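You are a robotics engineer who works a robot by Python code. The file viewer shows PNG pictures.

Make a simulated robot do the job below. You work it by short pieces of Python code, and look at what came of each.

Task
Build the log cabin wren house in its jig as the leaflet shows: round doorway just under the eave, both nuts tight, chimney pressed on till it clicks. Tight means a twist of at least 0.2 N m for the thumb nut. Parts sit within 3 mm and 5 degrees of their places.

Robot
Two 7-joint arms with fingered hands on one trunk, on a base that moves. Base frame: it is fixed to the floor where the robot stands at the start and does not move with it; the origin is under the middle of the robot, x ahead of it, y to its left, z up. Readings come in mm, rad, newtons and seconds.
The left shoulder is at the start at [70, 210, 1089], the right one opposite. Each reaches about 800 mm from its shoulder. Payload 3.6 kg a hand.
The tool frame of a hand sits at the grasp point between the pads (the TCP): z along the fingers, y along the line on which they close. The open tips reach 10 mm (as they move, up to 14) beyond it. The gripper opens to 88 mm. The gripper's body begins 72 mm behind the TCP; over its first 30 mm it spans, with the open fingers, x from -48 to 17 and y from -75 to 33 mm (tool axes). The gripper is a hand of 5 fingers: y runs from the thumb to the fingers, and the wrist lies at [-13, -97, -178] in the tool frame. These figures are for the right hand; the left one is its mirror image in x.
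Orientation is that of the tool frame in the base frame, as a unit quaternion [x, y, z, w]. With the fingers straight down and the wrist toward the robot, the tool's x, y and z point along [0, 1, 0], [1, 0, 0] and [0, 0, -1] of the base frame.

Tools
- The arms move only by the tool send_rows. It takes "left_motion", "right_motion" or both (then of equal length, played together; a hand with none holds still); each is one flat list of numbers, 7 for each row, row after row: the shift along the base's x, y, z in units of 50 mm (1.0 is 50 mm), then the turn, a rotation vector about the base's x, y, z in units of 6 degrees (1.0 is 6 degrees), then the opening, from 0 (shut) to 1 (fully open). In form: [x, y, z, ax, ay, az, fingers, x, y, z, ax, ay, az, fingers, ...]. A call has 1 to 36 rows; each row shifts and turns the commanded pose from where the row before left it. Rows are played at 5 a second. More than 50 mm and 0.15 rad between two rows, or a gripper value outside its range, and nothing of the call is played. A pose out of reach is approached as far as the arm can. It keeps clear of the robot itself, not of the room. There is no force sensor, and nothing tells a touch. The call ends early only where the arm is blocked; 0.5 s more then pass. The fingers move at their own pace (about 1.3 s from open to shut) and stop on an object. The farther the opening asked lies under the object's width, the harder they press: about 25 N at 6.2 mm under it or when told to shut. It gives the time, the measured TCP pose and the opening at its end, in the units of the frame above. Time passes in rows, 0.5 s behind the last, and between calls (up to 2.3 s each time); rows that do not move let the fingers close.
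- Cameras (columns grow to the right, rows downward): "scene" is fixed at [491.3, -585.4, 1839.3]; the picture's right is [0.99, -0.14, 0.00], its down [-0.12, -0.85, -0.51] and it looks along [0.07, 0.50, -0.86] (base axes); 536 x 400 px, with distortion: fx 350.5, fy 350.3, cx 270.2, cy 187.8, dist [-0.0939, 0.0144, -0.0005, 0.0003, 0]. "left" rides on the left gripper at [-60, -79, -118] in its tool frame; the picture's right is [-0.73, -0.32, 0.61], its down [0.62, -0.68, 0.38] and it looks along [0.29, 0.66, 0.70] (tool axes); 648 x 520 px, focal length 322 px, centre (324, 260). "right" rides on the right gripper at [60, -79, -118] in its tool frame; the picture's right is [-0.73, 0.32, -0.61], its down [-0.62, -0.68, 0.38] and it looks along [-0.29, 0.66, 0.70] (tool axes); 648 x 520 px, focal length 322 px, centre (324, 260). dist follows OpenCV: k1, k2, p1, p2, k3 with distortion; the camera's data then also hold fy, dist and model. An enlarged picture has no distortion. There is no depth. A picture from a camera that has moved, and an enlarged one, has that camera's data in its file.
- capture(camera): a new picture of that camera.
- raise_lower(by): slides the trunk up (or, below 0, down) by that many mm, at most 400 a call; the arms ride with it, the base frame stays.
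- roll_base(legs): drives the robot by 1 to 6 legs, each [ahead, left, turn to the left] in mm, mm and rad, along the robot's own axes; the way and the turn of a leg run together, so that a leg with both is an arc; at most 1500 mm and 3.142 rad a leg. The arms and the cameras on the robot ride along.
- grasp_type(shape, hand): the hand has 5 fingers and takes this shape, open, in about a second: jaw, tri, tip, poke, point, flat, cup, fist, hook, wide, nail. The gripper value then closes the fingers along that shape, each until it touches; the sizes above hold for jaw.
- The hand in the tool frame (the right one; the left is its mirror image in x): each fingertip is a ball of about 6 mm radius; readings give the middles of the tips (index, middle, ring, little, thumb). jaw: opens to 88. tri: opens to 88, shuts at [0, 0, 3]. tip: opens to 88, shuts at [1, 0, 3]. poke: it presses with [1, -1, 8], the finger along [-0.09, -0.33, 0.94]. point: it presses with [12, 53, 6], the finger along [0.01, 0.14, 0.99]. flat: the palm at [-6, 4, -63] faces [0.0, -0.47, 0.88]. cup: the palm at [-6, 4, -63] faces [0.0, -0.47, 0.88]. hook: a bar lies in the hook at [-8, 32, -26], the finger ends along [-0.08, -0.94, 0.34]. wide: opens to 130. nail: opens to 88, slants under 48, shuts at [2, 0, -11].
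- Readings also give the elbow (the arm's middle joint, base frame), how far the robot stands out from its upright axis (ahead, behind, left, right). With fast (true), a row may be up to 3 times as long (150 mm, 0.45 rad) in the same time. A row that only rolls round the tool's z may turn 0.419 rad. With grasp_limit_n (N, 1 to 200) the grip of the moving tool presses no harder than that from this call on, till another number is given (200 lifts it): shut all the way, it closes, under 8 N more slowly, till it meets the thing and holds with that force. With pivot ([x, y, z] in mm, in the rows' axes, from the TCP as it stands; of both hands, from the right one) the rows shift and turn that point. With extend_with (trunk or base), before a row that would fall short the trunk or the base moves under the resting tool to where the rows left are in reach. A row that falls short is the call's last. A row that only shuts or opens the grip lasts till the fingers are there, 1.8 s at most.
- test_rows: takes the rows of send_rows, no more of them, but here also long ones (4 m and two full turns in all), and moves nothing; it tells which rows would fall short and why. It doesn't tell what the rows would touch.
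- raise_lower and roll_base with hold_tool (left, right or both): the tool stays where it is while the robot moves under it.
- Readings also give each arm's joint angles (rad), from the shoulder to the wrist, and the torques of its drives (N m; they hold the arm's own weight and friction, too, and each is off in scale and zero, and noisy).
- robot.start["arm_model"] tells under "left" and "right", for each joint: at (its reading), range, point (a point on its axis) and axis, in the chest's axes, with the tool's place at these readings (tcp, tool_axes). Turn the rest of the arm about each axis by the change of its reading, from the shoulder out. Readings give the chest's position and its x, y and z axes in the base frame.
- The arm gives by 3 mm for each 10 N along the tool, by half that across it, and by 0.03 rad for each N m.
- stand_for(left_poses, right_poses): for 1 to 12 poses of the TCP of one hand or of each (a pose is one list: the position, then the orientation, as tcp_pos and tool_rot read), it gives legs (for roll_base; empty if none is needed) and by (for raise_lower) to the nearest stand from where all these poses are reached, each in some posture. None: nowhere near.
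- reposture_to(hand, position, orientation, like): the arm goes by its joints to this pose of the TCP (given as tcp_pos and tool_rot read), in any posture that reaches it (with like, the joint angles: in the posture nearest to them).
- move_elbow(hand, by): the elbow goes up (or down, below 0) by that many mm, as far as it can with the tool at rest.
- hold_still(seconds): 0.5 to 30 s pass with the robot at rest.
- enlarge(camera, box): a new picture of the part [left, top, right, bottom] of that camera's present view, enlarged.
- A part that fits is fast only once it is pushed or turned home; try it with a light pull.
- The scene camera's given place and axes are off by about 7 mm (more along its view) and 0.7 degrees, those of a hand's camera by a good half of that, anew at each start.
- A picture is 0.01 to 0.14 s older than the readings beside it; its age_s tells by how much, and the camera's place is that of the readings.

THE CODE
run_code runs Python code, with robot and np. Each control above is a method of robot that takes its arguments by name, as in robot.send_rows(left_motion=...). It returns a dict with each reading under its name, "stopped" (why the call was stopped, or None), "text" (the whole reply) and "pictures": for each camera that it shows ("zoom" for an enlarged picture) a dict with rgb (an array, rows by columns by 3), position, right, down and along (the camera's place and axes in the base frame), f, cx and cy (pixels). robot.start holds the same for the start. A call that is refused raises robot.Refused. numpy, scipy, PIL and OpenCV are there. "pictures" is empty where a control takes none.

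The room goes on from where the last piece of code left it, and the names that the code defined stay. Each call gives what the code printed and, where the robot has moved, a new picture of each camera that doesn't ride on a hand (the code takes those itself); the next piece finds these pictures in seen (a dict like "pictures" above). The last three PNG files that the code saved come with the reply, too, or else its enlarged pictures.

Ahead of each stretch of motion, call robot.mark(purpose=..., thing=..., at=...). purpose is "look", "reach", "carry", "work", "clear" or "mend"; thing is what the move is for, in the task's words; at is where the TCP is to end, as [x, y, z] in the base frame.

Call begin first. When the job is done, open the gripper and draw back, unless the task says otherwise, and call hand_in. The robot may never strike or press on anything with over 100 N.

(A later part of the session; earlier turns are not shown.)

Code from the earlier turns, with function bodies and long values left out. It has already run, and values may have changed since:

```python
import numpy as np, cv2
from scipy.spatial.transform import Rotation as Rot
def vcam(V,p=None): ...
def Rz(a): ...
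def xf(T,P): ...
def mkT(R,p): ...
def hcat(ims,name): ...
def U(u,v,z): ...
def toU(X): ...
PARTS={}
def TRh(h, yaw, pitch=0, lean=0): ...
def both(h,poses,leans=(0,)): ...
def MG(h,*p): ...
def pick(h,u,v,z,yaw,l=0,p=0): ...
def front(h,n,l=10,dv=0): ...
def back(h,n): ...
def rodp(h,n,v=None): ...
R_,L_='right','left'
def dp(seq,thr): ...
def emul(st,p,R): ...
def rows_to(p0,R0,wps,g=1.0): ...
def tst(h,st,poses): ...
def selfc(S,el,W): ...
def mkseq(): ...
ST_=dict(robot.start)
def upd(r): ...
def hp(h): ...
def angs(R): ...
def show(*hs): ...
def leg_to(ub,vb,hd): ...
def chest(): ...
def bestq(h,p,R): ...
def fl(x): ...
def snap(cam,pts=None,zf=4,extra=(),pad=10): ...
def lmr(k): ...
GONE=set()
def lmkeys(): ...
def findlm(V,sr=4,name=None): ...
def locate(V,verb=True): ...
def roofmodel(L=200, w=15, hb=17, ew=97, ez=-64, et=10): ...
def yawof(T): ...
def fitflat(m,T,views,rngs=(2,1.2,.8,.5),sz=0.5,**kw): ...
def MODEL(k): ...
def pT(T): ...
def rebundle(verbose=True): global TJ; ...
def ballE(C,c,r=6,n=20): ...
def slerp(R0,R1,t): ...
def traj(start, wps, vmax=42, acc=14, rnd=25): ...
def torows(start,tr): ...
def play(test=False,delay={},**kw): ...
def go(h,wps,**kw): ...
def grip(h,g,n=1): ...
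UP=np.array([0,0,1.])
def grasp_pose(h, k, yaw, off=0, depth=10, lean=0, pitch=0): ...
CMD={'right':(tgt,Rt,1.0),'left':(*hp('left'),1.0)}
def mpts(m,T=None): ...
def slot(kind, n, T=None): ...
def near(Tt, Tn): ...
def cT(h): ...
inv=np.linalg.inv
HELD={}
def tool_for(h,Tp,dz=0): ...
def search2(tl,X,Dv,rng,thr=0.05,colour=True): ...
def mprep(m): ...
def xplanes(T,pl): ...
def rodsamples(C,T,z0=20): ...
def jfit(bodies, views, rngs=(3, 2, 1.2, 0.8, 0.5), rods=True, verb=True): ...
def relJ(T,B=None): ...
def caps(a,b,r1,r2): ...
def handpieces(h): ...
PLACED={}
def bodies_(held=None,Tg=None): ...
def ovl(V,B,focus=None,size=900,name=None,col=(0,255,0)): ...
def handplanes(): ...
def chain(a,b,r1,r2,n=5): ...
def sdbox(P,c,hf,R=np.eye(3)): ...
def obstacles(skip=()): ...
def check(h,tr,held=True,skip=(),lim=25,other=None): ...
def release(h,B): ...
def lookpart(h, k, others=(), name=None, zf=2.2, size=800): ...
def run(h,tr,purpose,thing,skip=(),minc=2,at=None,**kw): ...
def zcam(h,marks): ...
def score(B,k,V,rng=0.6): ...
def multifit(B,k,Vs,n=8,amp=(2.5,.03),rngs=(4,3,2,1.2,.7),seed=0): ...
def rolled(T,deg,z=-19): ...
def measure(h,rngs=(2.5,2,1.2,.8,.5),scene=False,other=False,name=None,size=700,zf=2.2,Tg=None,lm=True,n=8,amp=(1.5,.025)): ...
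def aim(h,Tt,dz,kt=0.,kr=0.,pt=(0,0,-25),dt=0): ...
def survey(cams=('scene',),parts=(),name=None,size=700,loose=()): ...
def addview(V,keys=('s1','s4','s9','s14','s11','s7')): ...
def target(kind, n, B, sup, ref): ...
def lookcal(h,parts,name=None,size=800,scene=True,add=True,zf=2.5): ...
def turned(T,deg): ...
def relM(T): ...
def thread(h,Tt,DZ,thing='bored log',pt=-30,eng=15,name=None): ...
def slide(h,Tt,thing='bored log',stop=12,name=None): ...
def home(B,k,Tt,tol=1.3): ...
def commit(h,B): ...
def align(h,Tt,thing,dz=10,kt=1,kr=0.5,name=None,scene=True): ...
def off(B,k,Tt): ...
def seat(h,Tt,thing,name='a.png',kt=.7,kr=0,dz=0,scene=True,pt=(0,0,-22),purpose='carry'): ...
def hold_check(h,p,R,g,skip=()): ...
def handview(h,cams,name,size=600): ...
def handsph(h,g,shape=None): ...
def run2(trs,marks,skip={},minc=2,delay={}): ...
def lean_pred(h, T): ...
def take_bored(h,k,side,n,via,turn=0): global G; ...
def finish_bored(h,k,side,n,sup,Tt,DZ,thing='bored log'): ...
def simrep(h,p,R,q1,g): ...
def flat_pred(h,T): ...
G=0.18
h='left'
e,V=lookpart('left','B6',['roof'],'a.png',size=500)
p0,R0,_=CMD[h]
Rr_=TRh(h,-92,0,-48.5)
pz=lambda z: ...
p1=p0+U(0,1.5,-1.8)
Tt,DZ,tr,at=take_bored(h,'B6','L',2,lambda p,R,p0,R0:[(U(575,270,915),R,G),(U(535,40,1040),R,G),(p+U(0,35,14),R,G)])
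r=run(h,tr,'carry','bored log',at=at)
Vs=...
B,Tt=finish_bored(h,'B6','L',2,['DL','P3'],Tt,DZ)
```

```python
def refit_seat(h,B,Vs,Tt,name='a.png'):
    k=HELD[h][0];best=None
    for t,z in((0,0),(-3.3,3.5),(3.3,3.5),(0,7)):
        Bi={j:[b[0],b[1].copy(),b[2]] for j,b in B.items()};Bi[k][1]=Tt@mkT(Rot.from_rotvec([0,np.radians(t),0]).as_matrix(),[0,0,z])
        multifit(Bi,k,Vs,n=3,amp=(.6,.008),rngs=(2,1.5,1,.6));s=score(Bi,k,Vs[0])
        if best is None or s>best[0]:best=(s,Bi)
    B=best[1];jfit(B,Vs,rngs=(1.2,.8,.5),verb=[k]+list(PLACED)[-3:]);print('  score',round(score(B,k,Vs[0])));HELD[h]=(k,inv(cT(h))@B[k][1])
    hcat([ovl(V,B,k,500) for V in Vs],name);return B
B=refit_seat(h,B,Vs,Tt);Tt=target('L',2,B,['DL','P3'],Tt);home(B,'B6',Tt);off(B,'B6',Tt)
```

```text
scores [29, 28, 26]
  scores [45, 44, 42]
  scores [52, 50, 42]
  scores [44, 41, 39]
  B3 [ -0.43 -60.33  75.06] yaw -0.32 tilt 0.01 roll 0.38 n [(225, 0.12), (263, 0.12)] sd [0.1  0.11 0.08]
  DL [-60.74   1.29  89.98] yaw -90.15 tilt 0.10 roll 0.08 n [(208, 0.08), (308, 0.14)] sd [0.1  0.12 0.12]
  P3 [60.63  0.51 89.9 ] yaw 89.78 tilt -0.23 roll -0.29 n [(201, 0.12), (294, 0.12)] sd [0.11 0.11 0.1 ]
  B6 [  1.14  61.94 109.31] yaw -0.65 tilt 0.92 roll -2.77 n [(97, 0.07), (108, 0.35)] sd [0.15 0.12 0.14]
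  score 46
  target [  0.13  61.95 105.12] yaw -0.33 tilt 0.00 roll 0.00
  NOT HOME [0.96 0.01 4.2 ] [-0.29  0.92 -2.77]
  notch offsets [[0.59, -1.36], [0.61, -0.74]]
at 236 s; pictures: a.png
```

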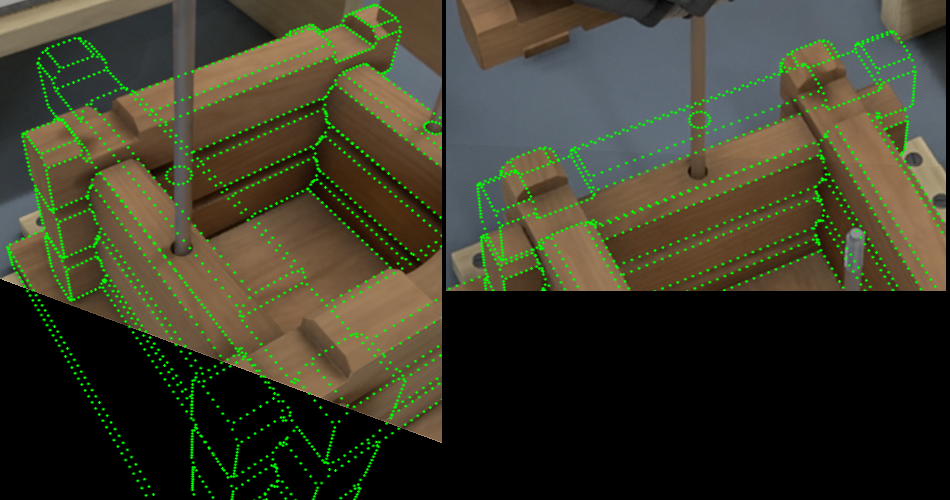

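```python
B,Vs=measure(h,Tg=Tt@mkT(Rot.from_rotvec([0,np.radians(-3.3),0]).as_matrix(),[0,0,3.5]),n=4)
B=refit_seat(h,B,Vs,Tt);Tt=target('L',2,B,['DL','P3'],Tt);home(B,'B6',Tt);off(B,'B6',Tt)
```

```text
scores [177, 177, 177, 177]
  base [-0.  0.  0.] yaw 0.00 tilt 0.00 roll 0.00 n [(351, 0.13)] sd [0.12 0.13 0.02]
  DL [-60.79   1.28  90.32] yaw -90.20 tilt 0.03 roll 0.05 n [(193, 0.07)] sd [0.18 0.15 0.11]
  P3 [60.38  0.62 90.17] yaw 89.80 tilt -0.11 roll -0.16 n [(106, 0.07)] sd [0.28 0.16 0.13]
  B6 [ -0.35  61.51 109.7 ] yaw -0.20 tilt -2.92 roll 0.15 n [(248, 0.07)] sd [0.19 0.15 0.11]
  cam n [(array([-0. , -0.9, -0.5]), array([ 0.5, -0.7,  0.3]), 1)] score 174
  scores [91, 91, 88]
  scores [177, 177, 177]
  scores [63, 59, 52]
  scores [74, 68, 67]
  B3 [ -0.48 -60.3   75.4 ] yaw -0.18 tilt -0.13 roll 0.25 n [(130, 0.11)] sd [0.24 0.32 0.13]
  DL [-60.78   1.27  90.28] yaw -90.23 tilt -0.03 roll 0.05 n [(195, 0.08)] sd [0.18 0.15 0.11]
  P3 [60.26  0.69 90.21] yaw 89.84 tilt -0.10 roll -0.18 n [(106, 0.07)] sd [0.28 0.16 0.13]
  B6 [ -0.37  61.53 109.67] yaw -0.20 tilt -2.93 roll 0.14 n [(248, 0.07)] sd [0.19 0.15 0.11]
  score 174
  target [ -0.16  61.9  105.29] yaw -0.22 tilt 0.00 roll 0.00
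  NOT HOME [-0.34 -0.46  4.39] [ 0.06 -2.93  0.14]
  notch offsets [[0.71, -0.34], [0.87, -0.47]]
at 236 s; pictures: a.png
```

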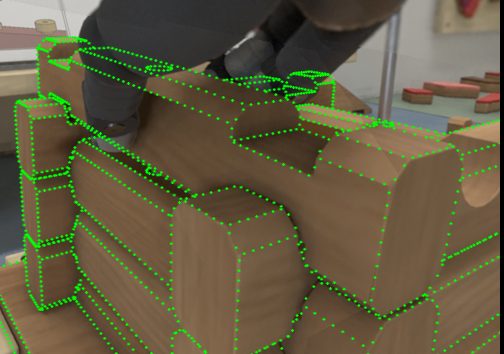

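```python
p0,R0,_=CMD[h];piv=xf(B['B6'][1],[0,0,-14]);Dr=Rot.from_rotvec(U(0,1,0)*np.radians(0.8)).as_matrix()
p1=piv+Dr@(p0-piv)+U(-1.3,0.4,0);R1=Dr@R0
tr=[(p0+UP*2.5,R0,G),(p1+UP*3,R1,G),(p1+UP*3,R1,G),(p1+UP*1.5,R1,G),(p1-UP*0.5,R1,G)]
r=run(h,tr,'mend','bored log')
B,Vs=measure(h,Tg=Tt,n=4,scene=True);B=refit_seat(h,B,Vs,Tt);home(B,'B6',Tt);off(B,'B6',Tt)
```

```text
left clear: part-DL -6@4, part-rodL -1@1, part-P3 -1@4, part-B2 1@4, hand-B2 6@4[-5,19,3], hand-rodL 7@0[0,-19,3], part-P5 16@4, hand-DL 21@4[-5,32,-31], part-P1 21@4
5 rows: ['every row is in reach']
left 5 rows; err [ 0.2 -0.5  1. ] [ 0.05 -0.07 -0.06] gap 17.4
{"left joints allow a turn about the tool's z of": [3.142, -1.222]}
left [ 529.9 -133.6  908.9] [-91.09  -1.44  45.9 ] gap 17.4 q [ 0.55  0.71 -1.07  2.16  0.41 -0.8  -0.54]
t 237.8 base [  70.9 -160.4] -0.26 chest z 1219.2
  scores [88, 87, 85, 84]
  base [-0. -0.  0.] yaw -0.00 tilt 0.00 roll -0.00 n [(342, 0.12), (537, 0.19)] sd [0.08 0.09 0.02]
  DL [-60.76   0.89  90.17] yaw -90.19 tilt 0.02 roll 0.06 n [(181, 0.07), (290, 0.14)] sd [0.09 0.1  0.08]
  P3 [60.32  0.58 89.94] yaw 89.83 tilt -0.18 roll -0.32 n [(91, 0.1), (299, 0.12)] sd [0.1 0.1 0.1]
  B6 [ -1.75  63.24 106.99] yaw -0.82 tilt 0.76 roll 1.44 n [(156, 0.15), (133, 0.55)] sd [0.14 0.13 0.09]
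  cam n [(array([ 0.3, -1.1,  0. ]), array([-1. , -0.5,  0.1]), 1)] score 81
  scores [88, 86, 86]
  scores [179, 178, 173]
  scores [66, 58, 54]
  scores [71, 65, 65]
  B3 [ -0.48 -60.49  75.24] yaw -0.37 tilt -0.05 roll 0.34 n [(144, 0.11), (277, 0.13)] sd [0.09 0.1  0.08]
  DL [-60.74   0.88  90.12] yaw -90.25 tilt -0.06 roll 0.03 n [(193, 0.09), (293, 0.12)] sd [0.09 0.1  0.07]
  P3 [60.33  0.59 89.89] yaw 89.82 tilt -0.23 roll -0.47 n [(97, 0.09), (300, 0.12)] sd [0.1 0.1 0.1]
  B6 [ -0.92  61.55 109.71] yaw 0.11 tilt -2.95 roll 0.73 n [(254, 0.08), (253, 0.12)] sd [0.09 0.1  0.07]
  score 173
  NOT HOME [-0.87 -0.28  4.43] [ 0.39 -2.95  0.73]
  notch offsets [[0.18, 0.42], [0.35, -0.41]]
at 238 s; pictures: scene, a.png
```

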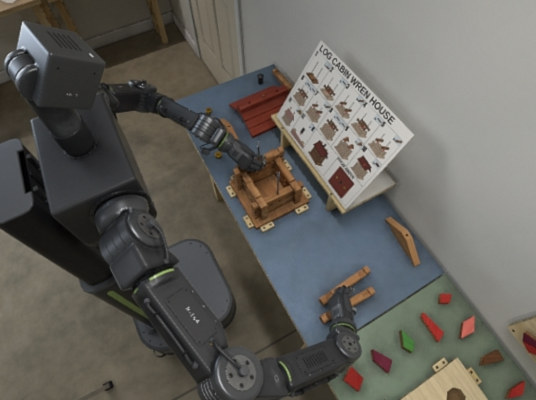

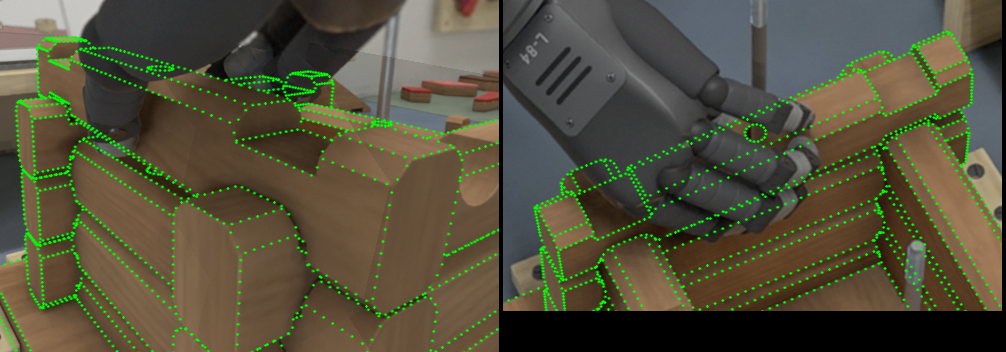

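```python
Tt=target('L',2,B,['DL','P3'],Tt)
p0,R0,_=CMD[h];p,R=aim(h,Tt,10.5,kt=1,kr=0.5,pt=(0,0,-22),dt=0.3);print(toU(p-p0),angs(R))
r=run(h,go(h,[(p0+UP*3,R0,G,4),(p,R,G,7)],rnd=1),'mend','bored log')
B,Vs=measure(h,n=8,scene=True,name='a.png',size=450);Tt=target('L',2,B,['DL','P3'],Tt);off(B,'B6',Tt)
```

```text
target [-3.000e-02  6.182e+01  1.051e+02] yaw -0.05 tilt 0.00 roll 0.00
[ 0.05122904 -0.04236474  6.06444663] [-91.16863076  -1.92608729  42.59298602]
left clear: part-DL -5@0, part-rodL -0@0, part-P3 0@0, part-B2 1@0, hand-B2 7@0[-5,19,3], hand-rodL 7@3[0,-19,3], part-P5 17@0, hand-DL 21@0[-5,32,-31], part-P1 23@0
4 rows: ['every row is in reach']
left 4 rows; err [ 0.6 -0.3  0.4] [ 0.1   0.04 -0.26] gap 17.8
{"left joints allow a turn about the tool's z of": [3.142, -1.396]}
left [ 530.3 -133.4  914.3] [-91.43  -1.83  42.55] gap 17.8 q [ 0.6   0.72 -1.08  2.15  0.52 -0.82 -0.55]
t 239.3 base [  70.9 -160.4] -0.26 chest z 1218.4
  scores [192, 192, 191, 191, 190, 176, 77, 67]
  base [0. 0. 0.] yaw 0.00 tilt 0.00 roll -0.00 n [(356, 0.12), (526, 0.19)] sd [0.09 0.09 0.02]
  DL [-6.073e+01 -1.000e-02  9.013e+01] yaw -90.23 tilt -0.05 roll -0.01 n [(208, 0.09), (281, 0.13)] sd [0.1  0.1  0.08]
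  P3 [60.64  0.52 89.95] yaw 89.80 tilt -0.16 roll -0.17 n [(91, 0.12), (296, 0.09)] sd [0.1 0.1 0.1]
  B6 [  0.43  62.   113.71] yaw 1.46 tilt 1.15 roll 0.12 n [(261, 0.09), (272, 0.13)] sd [0.1  0.1  0.07]
  cam n [(array([ 0. , -0.3, -1.3]), array([-0. , -1.3,  4.3]), 1)] score 182
  target [  0.13  61.4  105.1 ] yaw 0.31 tilt 0.00 roll 0.00
  notch offsets [[-0.24, 2.04], [-0.19, -0.49]]
at 239 s; pictures: scene, a.png
```

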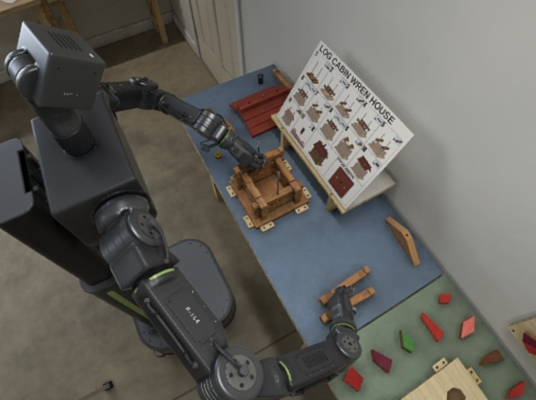

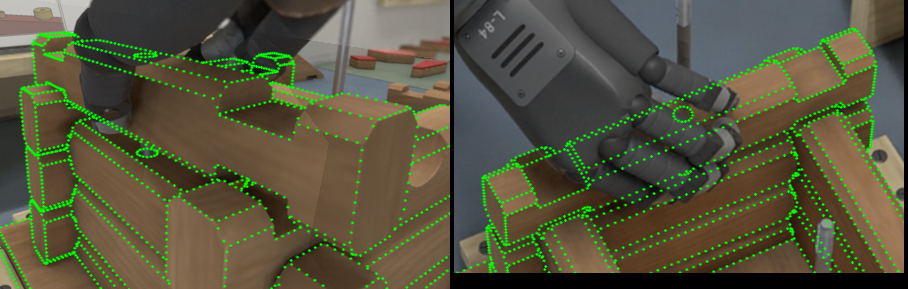

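```python
def seat2(h,Tt,thing,**kw):
    B,Vs=seat(h,Tt,thing,**kw);k=HELD[h][0]
    if score(B,k,Vs[0])<130:B=refit_seat(h,B,Vs,Tt)
    ok=home(B,k,Tt);off(B,k,Tt);return B,Vs,ok
B,Vs,ok=seat2(h,Tt,'bored log',kt=0.6,purpose='mend')
```

```text
seat move [ 0.1 -0.7 -8.7]
left clear: part-P3 -8@4, part-DL -7@4, part-B2 -1@4, part-rodL -0@0, hand-B2 4@4[0,-19,3], hand-rodL 6@1[0,-19,3], part-P1 14@4, part-P5 15@4, hand-DL 20@4[-5,32,-31]
5 rows: ['every row is in reach']
left 5 rows; err [-0.7  0.1  0.8] [ 0.32 -0.03 -0.03] gap 15.8
{"left joints allow a turn about the tool's z of": [3.142, -1.396]}
left [ 529.2 -133.7  906.1] [-92.41  -1.57  43.3 ] gap 15.8 q [ 0.59  0.72 -1.09  2.13  0.51 -0.79 -0.57]
t 240.9 base [  70.9 -160.4] -0.26 chest z 1218.4
no landmarks
  scores [180, 180, 180, 180, 180, 83]
  base [0. 0. 0.] yaw 0.00 tilt 0.00 roll -0.00 n [(339, 0.12), (543, 0.18)] sd [0.1  0.1  0.02]
  DL [-60.92   0.33  90.18] yaw -90.13 tilt -0.00 roll 0.04 n [(201, 0.07), (287, 0.12)] sd [0.1  0.11 0.08]
  P3 [60.57  0.53 89.92] yaw 89.88 tilt -0.19 roll -0.20 n [(92, 0.1), (309, 0.09)] sd [0.1  0.11 0.11]
  B6 [2.0000e-02 6.1950e+01 1.0564e+02] yaw -0.14 tilt 0.31 roll -0.43 n [(235, 0.1), (236, 0.11)] sd [0.1  0.11 0.08]
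  cam n [(array([ 0.8, -0.5, -0.9]), array([-1.1, -1.7,  1.1]), 0)] score 166
  home [-0.12  0.67  0.54] [-0.42  0.31 -0.43]
  notch offsets [[-0.24, 0.06], [-0.24, 0.96]]
at 241 s; pictures: scene, a.png
```

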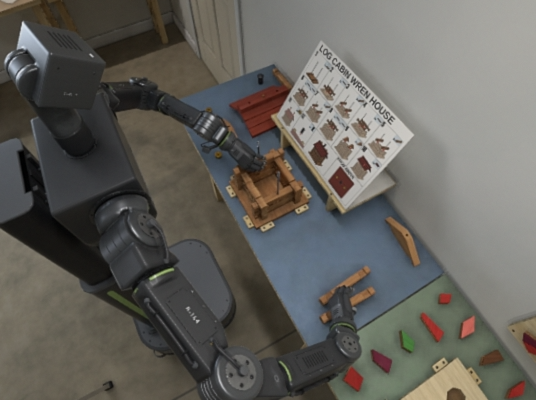

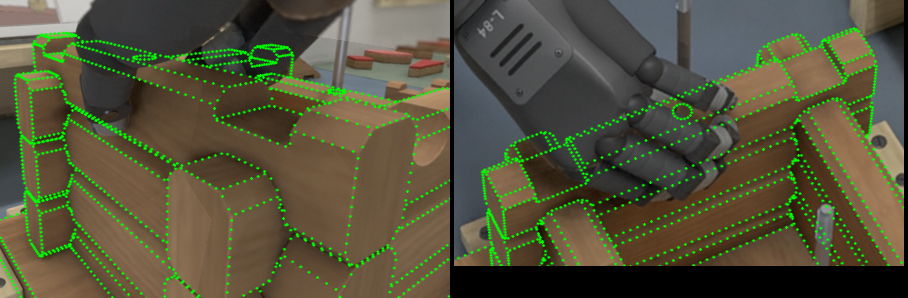

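```python
commit(h,B);TJ=B['base'][1].copy()
e,V=lookpart('right','B4',['DU'],'a.png',size=700);print(ST_['right_fingertips'])
p,R=grasp_pose('right','B4',90,off=2.8,depth=13,lean=-45)
lib14x='''
def exact_clear(h,p,R,g,k):
    S=handsph(h,g);P=S[:,:3]@R.T+p;pl=xplanes(PARTS[k],mprep(MODEL(k))[2]);d=np.min([(P@e[:,:3].T+e[:,3]).max(1) for e in pl],0)-S[:,3];j=d.argmin();return round(d[j],1),S[j,:3].round()
'''
exec(lib14x)
for dep in(13,11.5):
  for s_ in(0,-1.5,-2.5):
    q=p+U(0,s_,13-dep);print(dep,s_,exact_clear('right',q,R,0.33,'DU'),exact_clear('right',q,R,0.33,'B4'))
```

```text
true tool - cmd [ 0.44 -0.03  1.4 ] [ 0.31  0.12 -0.12] part moved [-0.08 -0.03  0.05]
[[5.0, 20.6, 3.1], [-9.4, 20.9, 2.7], [-23.2, 20.2, 1.0], [-35.9, 22.6, -10.3], [0.1, -21.7, 2.2]]
13 0 (np.float64(-2.1), array([-9., 33., -7.])) (np.float64(2.0), array([  0., -21.,   3.]))
13 -1.5 (np.float64(-1.0), array([-9., 33., -7.])) (np.float64(1.7), array([ 5., 21.,  3.]))
13 -2.5 (np.float64(-0.1), array([-9., 33., -7.])) (np.float64(0.7), array([ 5., 21.,  3.]))
11.5 0 (np.float64(-1.0), array([-9., 33., -7.])) (np.float64(2.0), array([  0., -21.,   3.]))
11.5 -1.5 (np.float64(0.0), array([-9., 33., -7.])) (np.float64(1.7), array([ 5., 21.,  3.]))
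11.5 -2.5 (np.float64(0.7), array([-9., 33., -7.])) (np.float64(0.7), array([ 5., 21.,  3.]))
at 241 s; pictures: a.png
```

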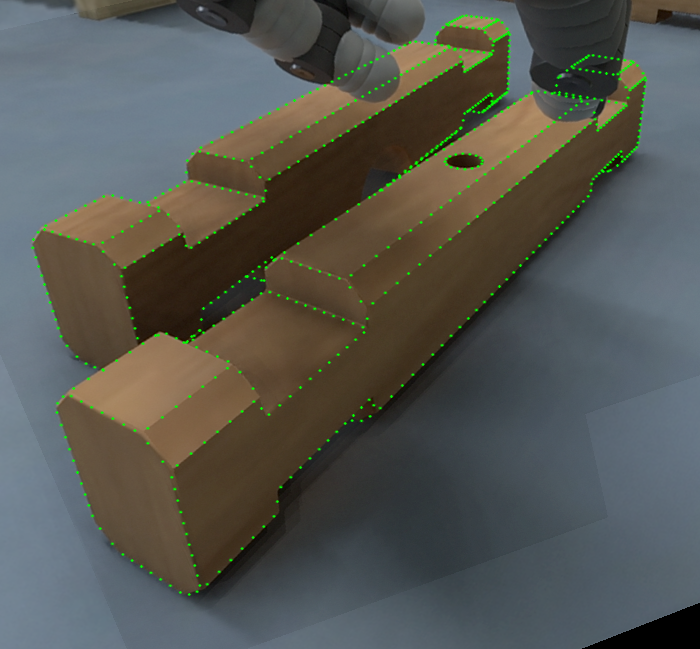

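```python
p0,R0,_=CMD['left'];GO=0.38
trL=grip('left',GO,2)+traj((p0,R0,GO),[(p0+U(-10,0,25),R0,GO,20),(p0+U(-58,0,52),R0,GO,30),(U(480,-20,965),TRh('left',-75,0,-35),GO),(U(560,150,965),TRh('left',-25,0,-10),GO),(U(620,220,960),TRh('left',0,0,0),GO)],rnd=18)
pr=p+U(-0.4,-2.2,-0.2)
trR=go('right',[(pr+UP*24,R,0.33,8),(pr,R,0.33,7)],rnd=2)
r=run2({'left':trL,'right':trR},('reach','bored log',pr),skip={'left':['B6'],'right':['DU']},minc=0.3,delay={'right':len(trL)-len(trR)})
if r:
    h='right';e,V=lookpart(h,'B4',['DU'],'a.png',size=500);print(toU(CMD[h][0]+e-PARTS['B4'][:3,3]))
    p0,R0,_=CMD[h];Rr_=TRh(h,91,0,-47);pz=lambda z:U(531,-256,z)
    play(test=True,right=go(h,[(p0+UP*40,R0,.2),(U(540,-560,930),Rr_,.2),(U(535,-380,1040),Rr_,.2),(pz(1054),Rr_,.2),(pz(908),Rr_,.2)]))
```

```text
left clear: hand-B2 4@0[-5,19,3], hand-rodL 6@0[0,-19,3], hand-DL 20@0[-5,32,-31]
right clear: hand-B4 1@20[5,19,3], hand-table 7@20[5,19,3]
21 rows: ['every row is in reach']
left 21 rows; err [ 0.6 -0.8  0.1] [ 0.06 -0.09 -0.06] gap 31.3
right 21 rows; err [ 1.5 -1.2  0.2] [ 0.28  0.05 -0.26] gap 27.8
{"left joints allow a turn about the tool's z of": [1.222, -0.524], "right joints allow a turn about the tool's z of": [6.109, -3.84]}
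left [620.6 219.2 960.1] [-0.06 -0.09  0.06] gap 31.3 q [ 0.58  1.12 -0.56  1.74  0.95 -1.11  0.44]
right [ 548.1 -639.   816.8] [ 88.82  -0.28 -44.95] gap 27.8 q [ 0.37  1.26 -0.92  1.15  2.76 -0.82 -2.89]
t 247.0 base [  70.9 -160.4] -0.26 chest z 1219.6
true tool - cmd [ 2.62 -0.72  1.24] [ 0.3   0.02 -0.27] part moved [-0.08  0.02  0.02]
[ -0.57918735  -2.87536179 -11.96345283]
18 rows: ['every row is in reach']
at 247 s; pictures: scene, a.png
```

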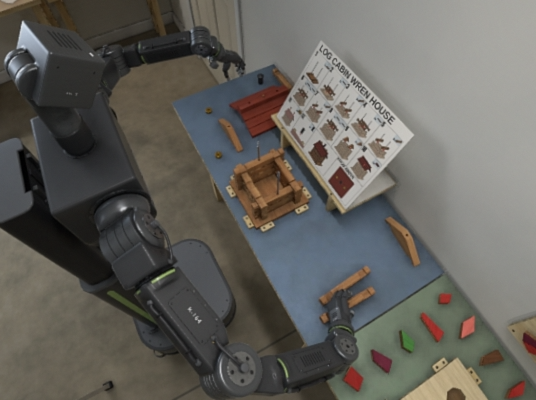

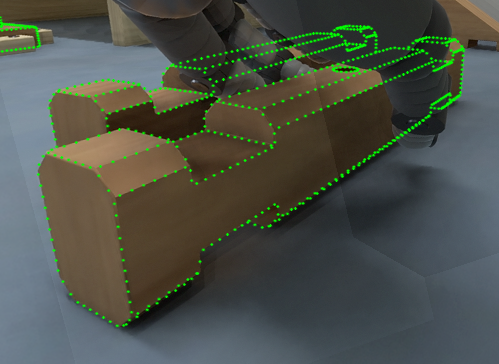

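```python
r=play(right=[(p0+U(-1.8,0.8,-0.3),R0,0.3)])
def lean_pred(h,T,f=0.5):
    ix=CMD[h][1][:,0]*(1 if h=='right' else -1);ix=ix*[1,1,0];ix/=np.linalg.norm(ix);y=CMD[h][1][:,1];c=xf(T,[0,0,-14])
    Rr_=Rz(np.radians(-2*f if h=='right' else 2*f))@Rot.from_rotvec(np.cross(ix,UP)*np.radians(3.5*f)).as_matrix()
    return mkT(Rr_@T[:3,:3],c+Rr_@(T[:3,3]-c)-y*0.5)
Tt,DZ,tr,at=take_bored(h,'B4','R',2,lambda p,R,p0,R0:[(U(540,-560,930),R,G),(U(535,-380,1040),R,G),(p+U(0,-35,14),R,G)])
r=run(h,tr,'carry','bored log',at=at,skip=['DU'])
if r:B,Vs=measure(h,name='a.png',scene=True,amp=(2,.04),n=12,size=500)
```

```text
right 1 rows; err [1.5 1.2 1.2] [ 0.18  0.07 -0.3 ] gap 25.5
{"right joints allow a turn about the tool's z of": [6.109, -3.84]}
right 1 rows; err [1.5 1.4 1.1] [ 0.28  0.05 -0.26] gap 19.2
{"right joints allow a turn about the tool's z of": [6.109, -3.84]}
[[5.3, 15.9, 2.7], [-9.7, 16.3, 3.0], [-22.6, 12.1, 0.0], [-36.0, 12.3, -10.3], [0.4, -13.0, 2.0]]
[ 9.11349080e+01  3.05132830e-02 -4.67496531e+01]
right clear: part-table 1@0, hand-table 9@0[5,19,3], part-rodR 13@15, hand-rodR 15@15[5,19,3]
16 rows: ['every row is in reach']
right 16 rows; err [-0.5  0.4 -0.4] [0.13 0.03 0.02] gap 17.7
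{"right joints allow a turn about the tool's z of": [1.571, -3.491]}
right [ 528.2 -256.4 1038.9] [ 91.15  -0.1  -46.72] gap 17.7 q [ 0.56  0.83 -0.61  2.4   0.88 -1.12 -0.73]
t 253.6 base [  70.9 -160.4] -0.26 chest z 1217.0
no landmarks
  scores [193, 193, 192, 192, 192, 192, 187, 83, 74, 72, 66, 60]
  base [ 0.  0. -0.] yaw -0.00 tilt 0.00 roll 0.00 n [(260, 0.15), (272, 0.2)] sd [0.1  0.11 0.02]
  P3 [60.64  0.35 90.17] yaw 89.68 tilt -0.16 roll -0.16 n [(195, 0.07), (189, 0.09)] sd [0.12 0.13 0.14]
  B6 [3.0000e-02 6.1720e+01 1.0545e+02] yaw -0.05 tilt -0.09 roll 0.01 n [(352, 0.08), (153, 0.14)] sd [0.1  0.16 0.14]
  B4 [ -0.87 -61.17 235.8 ] yaw -0.37 tilt 2.62 roll 0.11 n [(247, 0.07), (161, 0.08)] sd [0.11 0.13 0.11]
  cam n [(array([0.2, 0.3, 0.9]), array([-0.2, -0.3,  1.8]), 0)] score 195
at 254 s; pictures: scene, a.png
```

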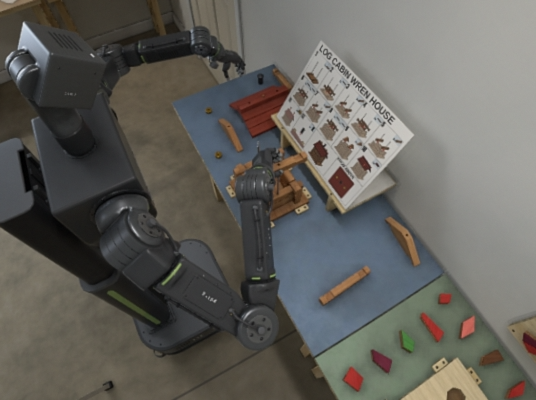

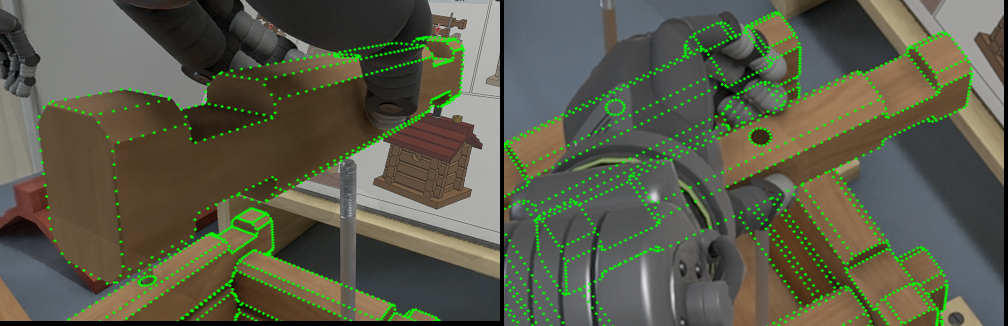

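```python
def finish_bored(h,k,side,n,sup,Tt,DZ,thing='bored log',pt=-30):
    o=thread(h,Tt,DZ,name='a.png',thing=thing,pt=pt)
    if not o:return None,None,Tt
    B,Vs=o;Tt=target(side,n,B,sup,Tt)
    B,Vs=slide(h,Tt,name='a.png',thing=thing,stop=11);Tt=target(side,n,B,sup,Tt)
    if off(B,k,Tt)>2.6:return B,Vs,Tt
    B,Vs,ok=seat2(h,Tt,thing,kt=1);return B,Vs,Tt
B,Vs,Tt=finish_bored(h,'B4','R',2,['DL','P3'],Tt,DZ)
```

```text
right clear: hand-rodR 7@6[0,-19,3], part-rodR 11@0
7 rows: ['every row is in reach']
right 7 rows; err [-0.  -0.   0.6] [-0.03  0.23  0.26] gap 18.2
{"right joints allow a turn about the tool's z of": [1.396, -3.316]}
right [ 529.9 -256.7 1017.9] [ 91.76   0.24 -49.63] gap 18.2 q [ 0.48  0.85 -0.64  2.39  0.78 -1.01 -0.78]
t 255.7 base [  70.9 -160.4] -0.26 chest z 1217.0
  scores [210, 210, 209, 209, 135]
  base [0. 0. 0.] yaw 0.00 tilt 0.00 roll -0.00 n [(232, 0.14), (280, 0.21)] sd [0.08 0.09 0.02]
  P3 [60.63  0.4  90.15] yaw 89.73 tilt -0.16 roll -0.14 n [(229, 0.08), (204, 0.13)] sd [0.1  0.12 0.11]
  B6 [  0.17  61.81 105.32] yaw -0.06 tilt -0.03 roll 0.08 n [(312, 0.1), (228, 0.12)] sd [0.08 0.14 0.11]
  B4 [  0.55 -62.15 213.69] yaw 0.81 tilt 1.84 roll 0.51 n [(279, 0.09), (182, 0.11)] sd [0.11 0.12 0.1 ]
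  cam n [(array([-0.2, -0.5,  0.4]), array([0.6, 0. , 0.3]), 2)] score 210
  height error -0.3
  target [ -0.34 -60.62 105.04] yaw 0.05 tilt 0.00 roll 0.00
right clear: part-rodR 0@7, part-DL 1@7, part-P3 1@7, hand-rodR 6@7[0,-19,3], part-B3 11@7, hand-B3 16@7[5,19,3]
8 rows: ['every row is in reach']
right 8 rows; err [-0.1 -1.   1. ] [0.08 0.27 0.37] gap 17.6
{"right joints allow a turn about the tool's z of": [1.222, -2.793]}
right [ 529.3 -256.2  920.5] [ 91.08   0.66 -51.44] gap 17.6 q [ 0.24  0.8  -0.71  2.24  0.54 -0.75 -0.87]
t 257.9 base [  70.9 -160.4] -0.26 chest z 1219.1
no landmarks
  scores [250, 250, 250, 250, 103]
  base [0. 0. 0.] yaw 0.00 tilt 0.00 roll 0.00 n [(303, 0.08), (348, 0.18)] sd [0.09 0.1  0.02]
  P3 [60.71  0.41 90.29] yaw 89.69 tilt -0.02 roll -0.22 n [(94, 0.07), (253, 0.12)] sd [0.11 0.12 0.14]
  B6 [  0.16  61.71 105.45] yaw -0.00 tilt -0.02 roll 0.14 n [(157, 0.07), (346, 0.11)] sd [0.1  0.13 0.1 ]
  B4 [ -0.3  -60.05 115.69] yaw -1.45 tilt -0.53 roll 0.14 n [(317, 0.07), (203, 0.1)] sd [0.11 0.12 0.09]
  cam n [(array([-0.8, -0.2,  0.6]), array([-1.1,  0. , -0.6]), 0)] score 249
  target [ -0.33 -60.52 105.21] yaw -0.07 tilt 0.00 roll 0.00
  notch offsets [[0.13, -0.97], [0.18, 2.07]]
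  seat move [ -0.1  -0.7 -10.4]
right clear: part-DL -7@4, part-P3 -7@4, part-B3 -0@4, part-rodR 0@0, hand-B3 6@4[5,19,3], hand-rodR 6@0[0,-19,3], part-P5 15@4, part-P1 15@4, hand-DL 17@4[5,32,-31]
5 rows: ['every row is in reach']
right 5 rows; err [ 1.1 -0.3  0.3] [ 0.02 -0.34 -0.16] gap 15.9
{"right joints allow a turn about the tool's z of": [1.396, -2.793]}
right [ 530.5 -256.1  909.4] [ 91.97   0.72 -51.52] gap 15.9 q [ 0.24  0.82 -0.73  2.21  0.56 -0.7  -0.9 ]
t 259.6 base [  70.9 -160.4] -0.26 chest z 1219.1
no landmarks
  scores [205, 205, 204, 204, 172, 102]
  base [ 0.  0. -0.] yaw 0.00 tilt 0.00 roll 0.00 n [(328, 0.09), (373, 0.18)] sd [0.1  0.1  0.02]
  P3 [60.72  0.43 90.24] yaw 89.72 tilt -0.04 roll -0.24 n [(94, 0.07), (259, 0.13)] sd [0.11 0.12 0.14]
  B6 [  0.13  61.79 105.36] yaw 0.03 tilt -0.01 roll 0.12 n [(128, 0.08), (346, 0.11)] sd [0.1  0.13 0.1 ]
  B4 [ -0.23 -60.47 105.58] yaw -0.35 tilt 0.29 roll 0.11 n [(257, 0.09), (190, 0.14)] sd [0.11 0.13 0.09]
  cam n [(array([0.4, 0.6, 0.7]), array([-0.5,  1.1,  1.9]), 0)] score 195
  home [0.   0.06 0.37] [-0.34  0.29  0.11]
  notch offsets [[-0.11, -0.26], [-0.11, 0.47]]
at 260 s; pictures: scene, a.png
```

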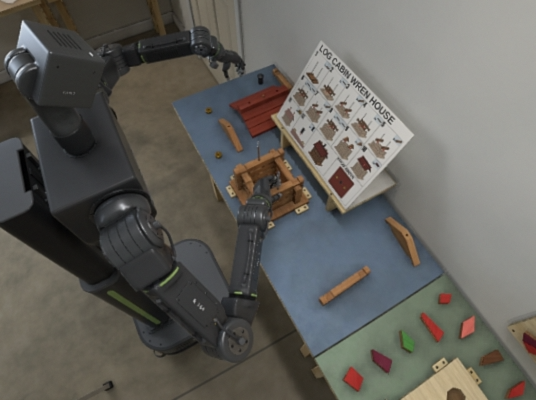

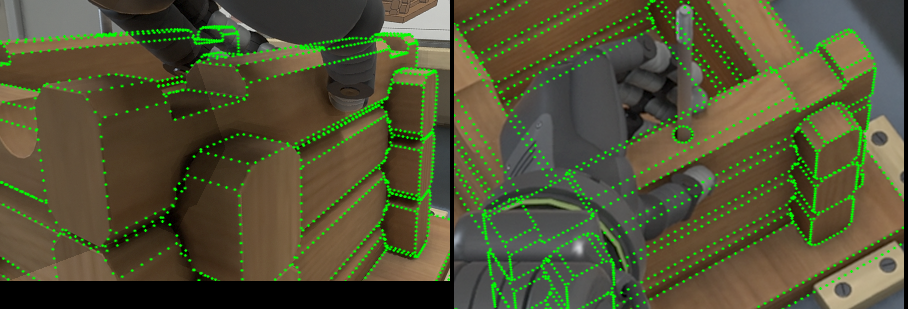

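```python
commit(h,B);TJ=B['base'][1].copy()
for yaw in(94,-86):
  for l in(0,4,8):
    p,R=grasp_pose(h,'DU',yaw,off=7,depth=8,lean=l);print(yaw,l,[bestq(h,x,R)[0].round(2) for x in(p,p+UP*60)],bestq(h,p,R)[1].round(2),[bestq(h,U(472,-188,z),TRh(h,4,0,l))[0].round(2) for z in(929,975)])
STS=np.array([(a,b,c,d) for a in(90,110,130,150,165) for b in range(-260,-59,25) for c in(70,130,190) for d in(-10,0,10)],float);cache={}
req={'P6':pick(L_,846,222,818,0),'b3':back(L_,3),'GR':pick(R_,819,-557,838,-6),'GRp':np.minimum(MG(R_,531,-256,1060,90,0,0),MG(R_,531,-256,960,90,0,0)),'GL':pick(L_,529,101,838,0),'GLp':np.minimum(MG(L_,531,-134,1060,-90,0,0),MG(L_,531,-134,960,-90,0,0)),'roof':pick(L_,698,146,872,-88),'roofp':np.minimum(MG(L_,534,-195,1100,0,0,0),MG(L_,534,-195,990,0,0,0)),'n1':pick(L_,445,27,808,-45),'n2':pick(L_,499,226,808,0),'chim':pick(L_,762,283,825,-20)}
M=np.min([req[k] for k in req],0)
for i in np.argsort(-M)[:5]:print(STS[i],{k:round(float(v[i]),2) for k,v in req.items()})
```

```text
94 0 [np.float64(0.07), np.float64(0.11)] [ 1.29  0.82 -2.11  0.6   2.73 -1.34 -2.22] [np.float64(0.24), np.float64(0.2)]
94 4 [np.float64(-1.0), np.float64(0.02)] [ 1.06  0.73 -1.3   0.39  2.05 -1.57 -2.11] [np.float64(0.23), np.float64(0.18)]
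94 8 [np.float64(-1.0), np.float64(-0.08)] [ 1.1   0.63 -1.27  0.2   1.96 -1.67 -2.14] [np.float64(0.21), np.float64(0.16)]
-86 0 [np.float64(0.2), np.float64(0.11)] [ 1.56  0.81 -2.34  1.42  1.1  -1.22  2.39] [np.float64(0.24), np.float64(0.2)]
-86 4 [np.float64(0.2), np.float64(0.15)] [ 1.58  0.84 -2.37  1.48  1.04 -1.18  2.48] [np.float64(0.23), np.float64(0.18)]
-86 8 [np.float64(0.22), np.float64(0.13)] [ 1.53  0.9  -2.28  1.53  0.92 -1.2   2.54] [np.float64(0.21), np.float64(0.16)]
[  90. -260.   70.  -10.] {'P6': -1.0, 'b3': 0.22, 'GR': -1.0, 'GRp': 0.49, 'GL': 0.25, 'GLp': 0.38, 'roof': -1.0, 'roofp': 0.11, 'n1': 0.13, 'n2': 0.41, 'chim': -1.0}
[  90. -260.   70.    0.] {'P6': -1.0, 'b3': 0.31, 'GR': 0.57, 'GRp': 0.57, 'GL': 0.33, 'GLp': 0.41, 'roof': -1.0, 'roofp': 0.26, 'n1': 0.2, 'n2': 0.42, 'chim': -1.0}
[  90. -260.   70.   10.] {'P6': -1.0, 'b3': 0.39, 'GR': 0.61, 'GRp': 0.49, 'GL': 0.44, 'GLp': 0.4, 'roof': -1.0, 'roofp': 0.38, 'n1': 0.3, 'n2': 0.57, 'chim': -1.0}
[  90. -260.  130.  -10.] {'P6': -1.0, 'b3': 0.24, 'GR': -1.0, 'GRp': 0.58, 'GL': 0.33, 'GLp': 0.43, 'roof': -1.0, 'roofp': 0.13, 'n1': 0.24, 'n2': 0.42, 'chim': -1.0}
[  90. -260.  130.    0.] {'P6': -1.0, 'b3': 0.31, 'GR': -1.0, 'GRp': 0.62, 'GL': 0.4, 'GLp': 0.5, 'roof': -1.0, 'roofp': 0.25, 'n1': 0.3, 'n2': 0.55, 'chim': -1.0}
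at 260 s; pictures: none, as the robot has not moved
```

```python
p0,R0,_=CMD[h];GO=0.37
for l in(-4,-8):
    p,R=grasp_pose(h,'DU',94,off=7,depth=9,lean=l);Rf=TRh(h,4,0,l);print(l,[bestq(h,x,R)[0].round(2) for x in(p,p+UP*60)],[bestq(h,U(472,-188,z),Rf)[0].round(2) for z in(929,975)])
    tr=grip(h,GO,2)+traj((p0,R0,GO),[(p0+U(-10,0,25),R0,GO,20),(p0+U(-58,0,52),R0,GO,30),(U(480,-380,960),TRh(h,92,0,-35),GO),(p+U(-15,25,85),R,GO),(p+UP*32,R,GO,20)],rnd=18)
    t2=traj(tr[-1],[(p,R,GO),(p+UP*60,R,GO),(U(500,-480,930),slerp(R,Rf,.6),GO),(U(445,-330,975),Rf,GO),(U(460,-205,970),Rf,GO),(U(472,-188,929),Rf,GO)])
    play(test=True,right=tr+t2)
for k,v in req.items():print(k,v.max().round(2),STS[v.argmax()],(v>0.1).sum())
```

```text
-4 [np.float64(0.16), np.float64(0.17)] [np.float64(0.2), np.float64(0.22)]
38 rows: ['right hand would fall short: row 16, 17 (row 16: joint 4 at its end (1 is at the shoulder); short by 29.0 mm and 0.105 rad; another posture of the arm reaches the last pose; with extend_with the robot looks for a place from which the rows are in reach)']
-8 [np.float64(0.23), np.float64(0.22)] [np.float64(0.21), np.float64(0.25)]
38 rows: ['right hand would fall short: row 16, 17 (row 16: joint 4 at its end (1 is at the shoulder); short by 36.0 mm and 0.14 rad; another posture of the arm reaches the last pose; with extend_with the robot looks for a place from which the rows are in reach)']
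P6 0.82 [165. -60. 190. -10.] 81
b3 0.39 [  90. -260.   70.   10.] 279
GR 0.87 [ 165. -160.  190.   10.] 174
GRp 0.66 [ 130. -260.  190.  -10.] 392
GL 0.63 [  90. -260.  190.   10.] 285
GLp 0.67 [110. -60. 190.   0.] 405
roof 0.54 [165. -60. 190. -10.] 227
roofp 0.43 [  90. -210.   70.   10.] 213
n1 0.53 [  90. -260.  190.   10.] 212
n2 0.9 [  90. -260.  190.   10.] 360
chim 0.95 [ 165. -110.  190.  -10.] 175
at 260 s; pictures: scene
```

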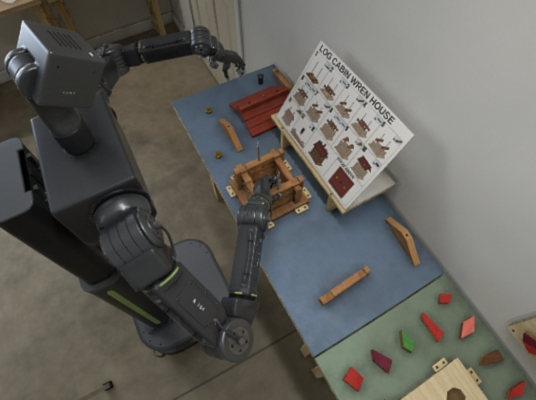

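```python
l=-7;p,R=grasp_pose(h,'DU',94,off=7,depth=9,lean=l);Rf=TRh(h,4,0,l)
tr=grip(h,GO,2)+traj((p0,R0,GO),[(p0+U(-10,0,25),R0,GO,20),(p0+U(-58,0,52),R0,GO,30),(U(485,-380,955),TRh(h,92,0,-35),GO),(p+U(-15,25,85),R,GO),(p+UP*32,R,GO,20)],rnd=18)
t2=traj(tr[-1],[(p,R,GO),(p+UP*60,R,GO),(U(510,-490,915),slerp(R,Rf,.7),GO),(U(468,-385,952),Rf,GO),(U(468,-188,952),Rf,GO),(U(472,-188,929),Rf,GO)])
if play(test=True,right=tr+t2):
    robot.mark(purpose="clear",thing="bored log",at=fl(p0+U(-58,0,52)))
    r=run(h,tr,'reach','upper door log',skip=['B4'],at=p)
    B,Vs=survey(('scene',),['DU']);TJ=B['base'][1].copy();e,V=lookpart(h,'DU',[],'a.png',size=700)
```

```text
39 rows: ['every row is in reach']
right clear: hand-B3 6@0[5,19,3], hand-rodR 6@0[0,-19,3], hand-DU 15@17[0,-19,3], hand-DL 17@0[5,32,-31]
18 rows: ['every row is in reach']
right 18 rows; err [ 1.  -0.3 -0.4] [ 0.15 -0.19  0.31] gap 29.9
{"right joints allow a turn about the tool's z of": [1.047, -0.175]}
right [ 569.5 -586.2  852.5] [94.49 -0.13 -7.21] gap 29.9 q [ 0.9   1.01 -1.08  0.93  2.02 -1.38 -1.98]
t 265.4 base [  70.9 -160.4] -0.26 chest z 1219.9
  B6 [  0.12  61.66 105.28] yaw 0.05 tilt 0.10 roll 0.40 n [(347, 0.09)] sd [0.11 0.4  0.56]
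  B4 [  0.24 -61.28 105.62] yaw -0.06 tilt 0.05 roll 0.33 n [(382, 0.11)] sd [0.11 0.34 0.58]
   DU moved [-0.2  0.3  0. ] score [118]
true tool - cmd [ 0.01  0.18 -0.41] [ 0.12 -0.21  0.36] part moved [ 0.02 -0.01  0.01]
at 265 s; pictures: scene, a.png
```

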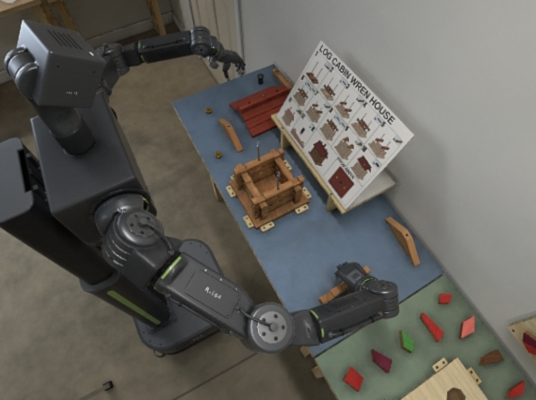

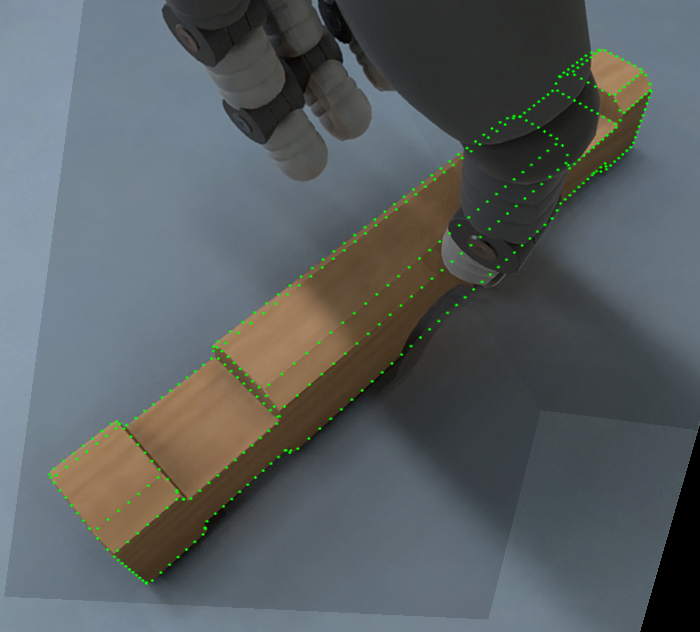

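```python
p,R=grasp_pose(h,'DU',94,off=7,depth=9,lean=l)
r=run(h,go(h,[(p,R,0.36,12)]),'reach','upper door log')
G=0.18;r=play(right=grip(h,G),grasp_limit_n=12);print(ST_['right_fingertips'])
HELD[h]=('DU',inv(cT(h))@flat_pred(h,PARTS['DU']));GONE.add('DU')
Tt=target('F',3,B,['B6','B4'],turned(PARTS['DU'],-90));p,R=tool_for(h,Tt,0);p0,R0,_=CMD[h];print(angs(R),toU(p))
tr=go(h,[(p0+UP*55,R0,G,25),(U(510,-490,920),slerp(R0,R,.72),G),(U(468,-400,958),R,G),(p+U(-4,-25,30),R,G),(p+UP*28,R,G,20),(p+UP*20,R,G,8)],rnd=12)
r=run(h,tr,'carry','upper door log',at=p);print(ST_['right_fingertips'])
if r:B,Vs=measure(h,name='a.png',amp=(2,.035),n=12,size=600)
```

```text
right clear: hand-DU 3@3[0,-19,3], hand-table 12@3[0,-19,3]
4 rows: ['every row is in reach']
right 4 rows; err [ 1.1 -0.   1.9] [ 0.2  -0.07 -0.03] gap 29.4
{"right joints allow a turn about the tool's z of": [1.047, -0.175]}
right [ 569.4 -585.7  822.8] [93.88 -0.2  -7.09] gap 29.4 q [ 0.89  0.96 -1.13  0.83  2.06 -1.35 -2.06]
t 266.5 base [  70.9 -160.4] -0.26 chest z 1220.0
right 1 rows; err [ 1.  -0.3  1.7] [ 0.09 -0.06 -0.04] gap 17.9
{"right joints allow a turn about the tool's z of": [1.047, -0.175]}
[[4.3, 13.7, 3.4], [-8.9, 14.1, 2.7], [-22.9, 12.6, 0.1], [-34.7, 9.8, -9.8], [1.3, -16.3, 1.8]]
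  target [-60.84   0.28 120.53] yaw -89.94 tilt 0.00 roll 0.00
[ 4.14433072e+00  2.05442286e-04 -6.99985753e+00] [ 473.15626744 -187.41558422  928.49006047]
right clear: part-table 4@0, part-B4 5@21, part-B6 5@21, hand-rodR 14@17[-9,42,-28], hand-table 15@0[0,-19,3], part-DL 20@21
22 rows: ['every row is in reach']
right 22 rows; err [-0.3 -0.5  0.9] [0.03 0.08 0.3 ] gap 17.0
{"right joints allow a turn about the tool's z of": [1.571, -1.222]}
right [ 472.9 -187.9  949.4] [ 4.45  0.08 -6.96] gap 17.0 q [ 1.91  0.22 -2.21  2.25  0.88 -1.32  2.11]
t 274.2 base [  70.9 -160.4] -0.26 chest z 1219.4
[[4.8, 13.2, 4.4], [-8.9, 14.1, 2.7], [-22.9, 12.6, 0.1], [-34.7, 9.8, -9.8], [-0.3, -16.5, 2.7]]
  scores [134, 133, 133, 133, 129, 74, 63, 62, 59, 58, 56, 54]
  base [ 0.  0. -0.] yaw 0.00 tilt 0.00 roll 0.00 n [(247, 0.07)] sd [0.07 0.09 0.02]
  B6 [1.0000e-02 6.1800e+01 1.0549e+02] yaw -0.07 tilt -0.08 roll 0.42 n [(265, 0.06)] sd [0.15 0.09 0.18]
  B4 [  0.35 -61.04 105.48] yaw -0.16 tilt -0.08 roll 0.32 n [(93, 0.09)] sd [0.18 0.24 0.25]
  DU [-64.09  -0.79 141.99] yaw -91.37 tilt 3.78 roll -1.56 n [(212, 0.12)] sd [0.17 0.11 0.17]
  cam n [(array([-1.2,  0.1,  0.4]), array([ 0.9, -1.4,  1. ]), 6)] score 132
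at 274 s; pictures: scene, a.png
```

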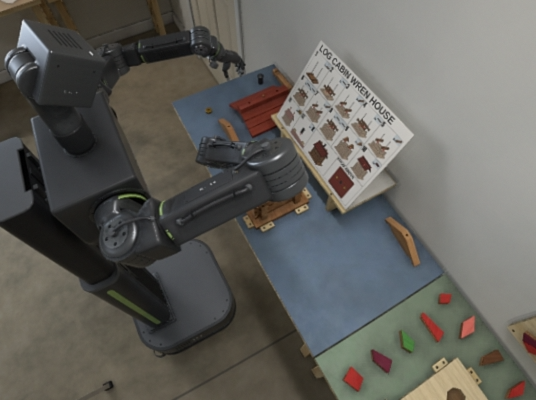

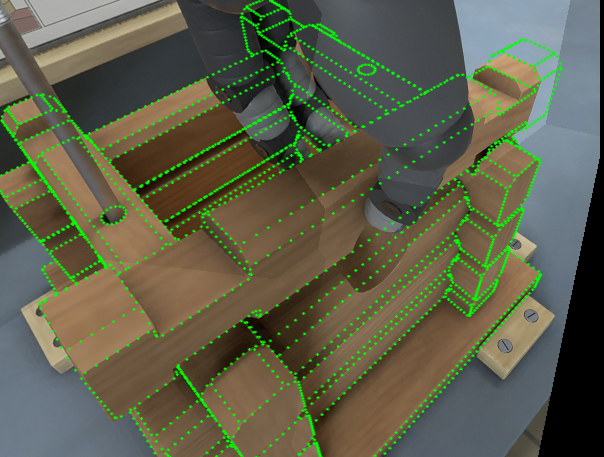

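```python
def widefit(h,B,Vs,name='a.png',size=600):
    k=HELD[h][0];best=None;T0=B[k][1].copy();C=vcam(Vs[0])['position'];s=1 if np.linalg.norm(xf(T0,[60,0,-10])-C)<np.linalg.norm(xf(T0,[-60,0,-10])-C) else -1;pv=np.array([50.*s,0,-12])
    for t in(-4,-2,0,2,4):
      for y in(-3,0,3):
        Bi={k:[B[k][0],T0@mkT(np.eye(3),pv)@mkT(Rot.from_euler('ZY',[y,t],degrees=True).as_matrix(),[0,0,0])@mkT(np.eye(3),-pv),B[k][2]]}
        import io,contextlib
        with contextlib.redirect_stdout(io.StringIO()):multifit(Bi,k,Vs,n=1,rngs=(3,2,2,1.2,.7))
        sc=score(Bi,k,Vs[0])
        if best is None or sc>best[0]:best=(sc,Bi[k][1])
    B[k][1]=best[1];jfit(B,Vs,rngs=(1.2,.8,.5),verb=[k]);print('  score',round(score(B,k,Vs[0])));HELD[h]=(k,inv(cT(h))@B[k][1]);hcat([ovl(V,B,k,size) for V in Vs],name)
widefit(h,B,Vs)
```

```text
DU [-61.62  -0.51 138.23] yaw -89.16 tilt 7.13 roll -1.61 n [(312, 0.06)] sd [0.15 0.1  0.14]
  score 244
at 274 s; pictures: a.png
```

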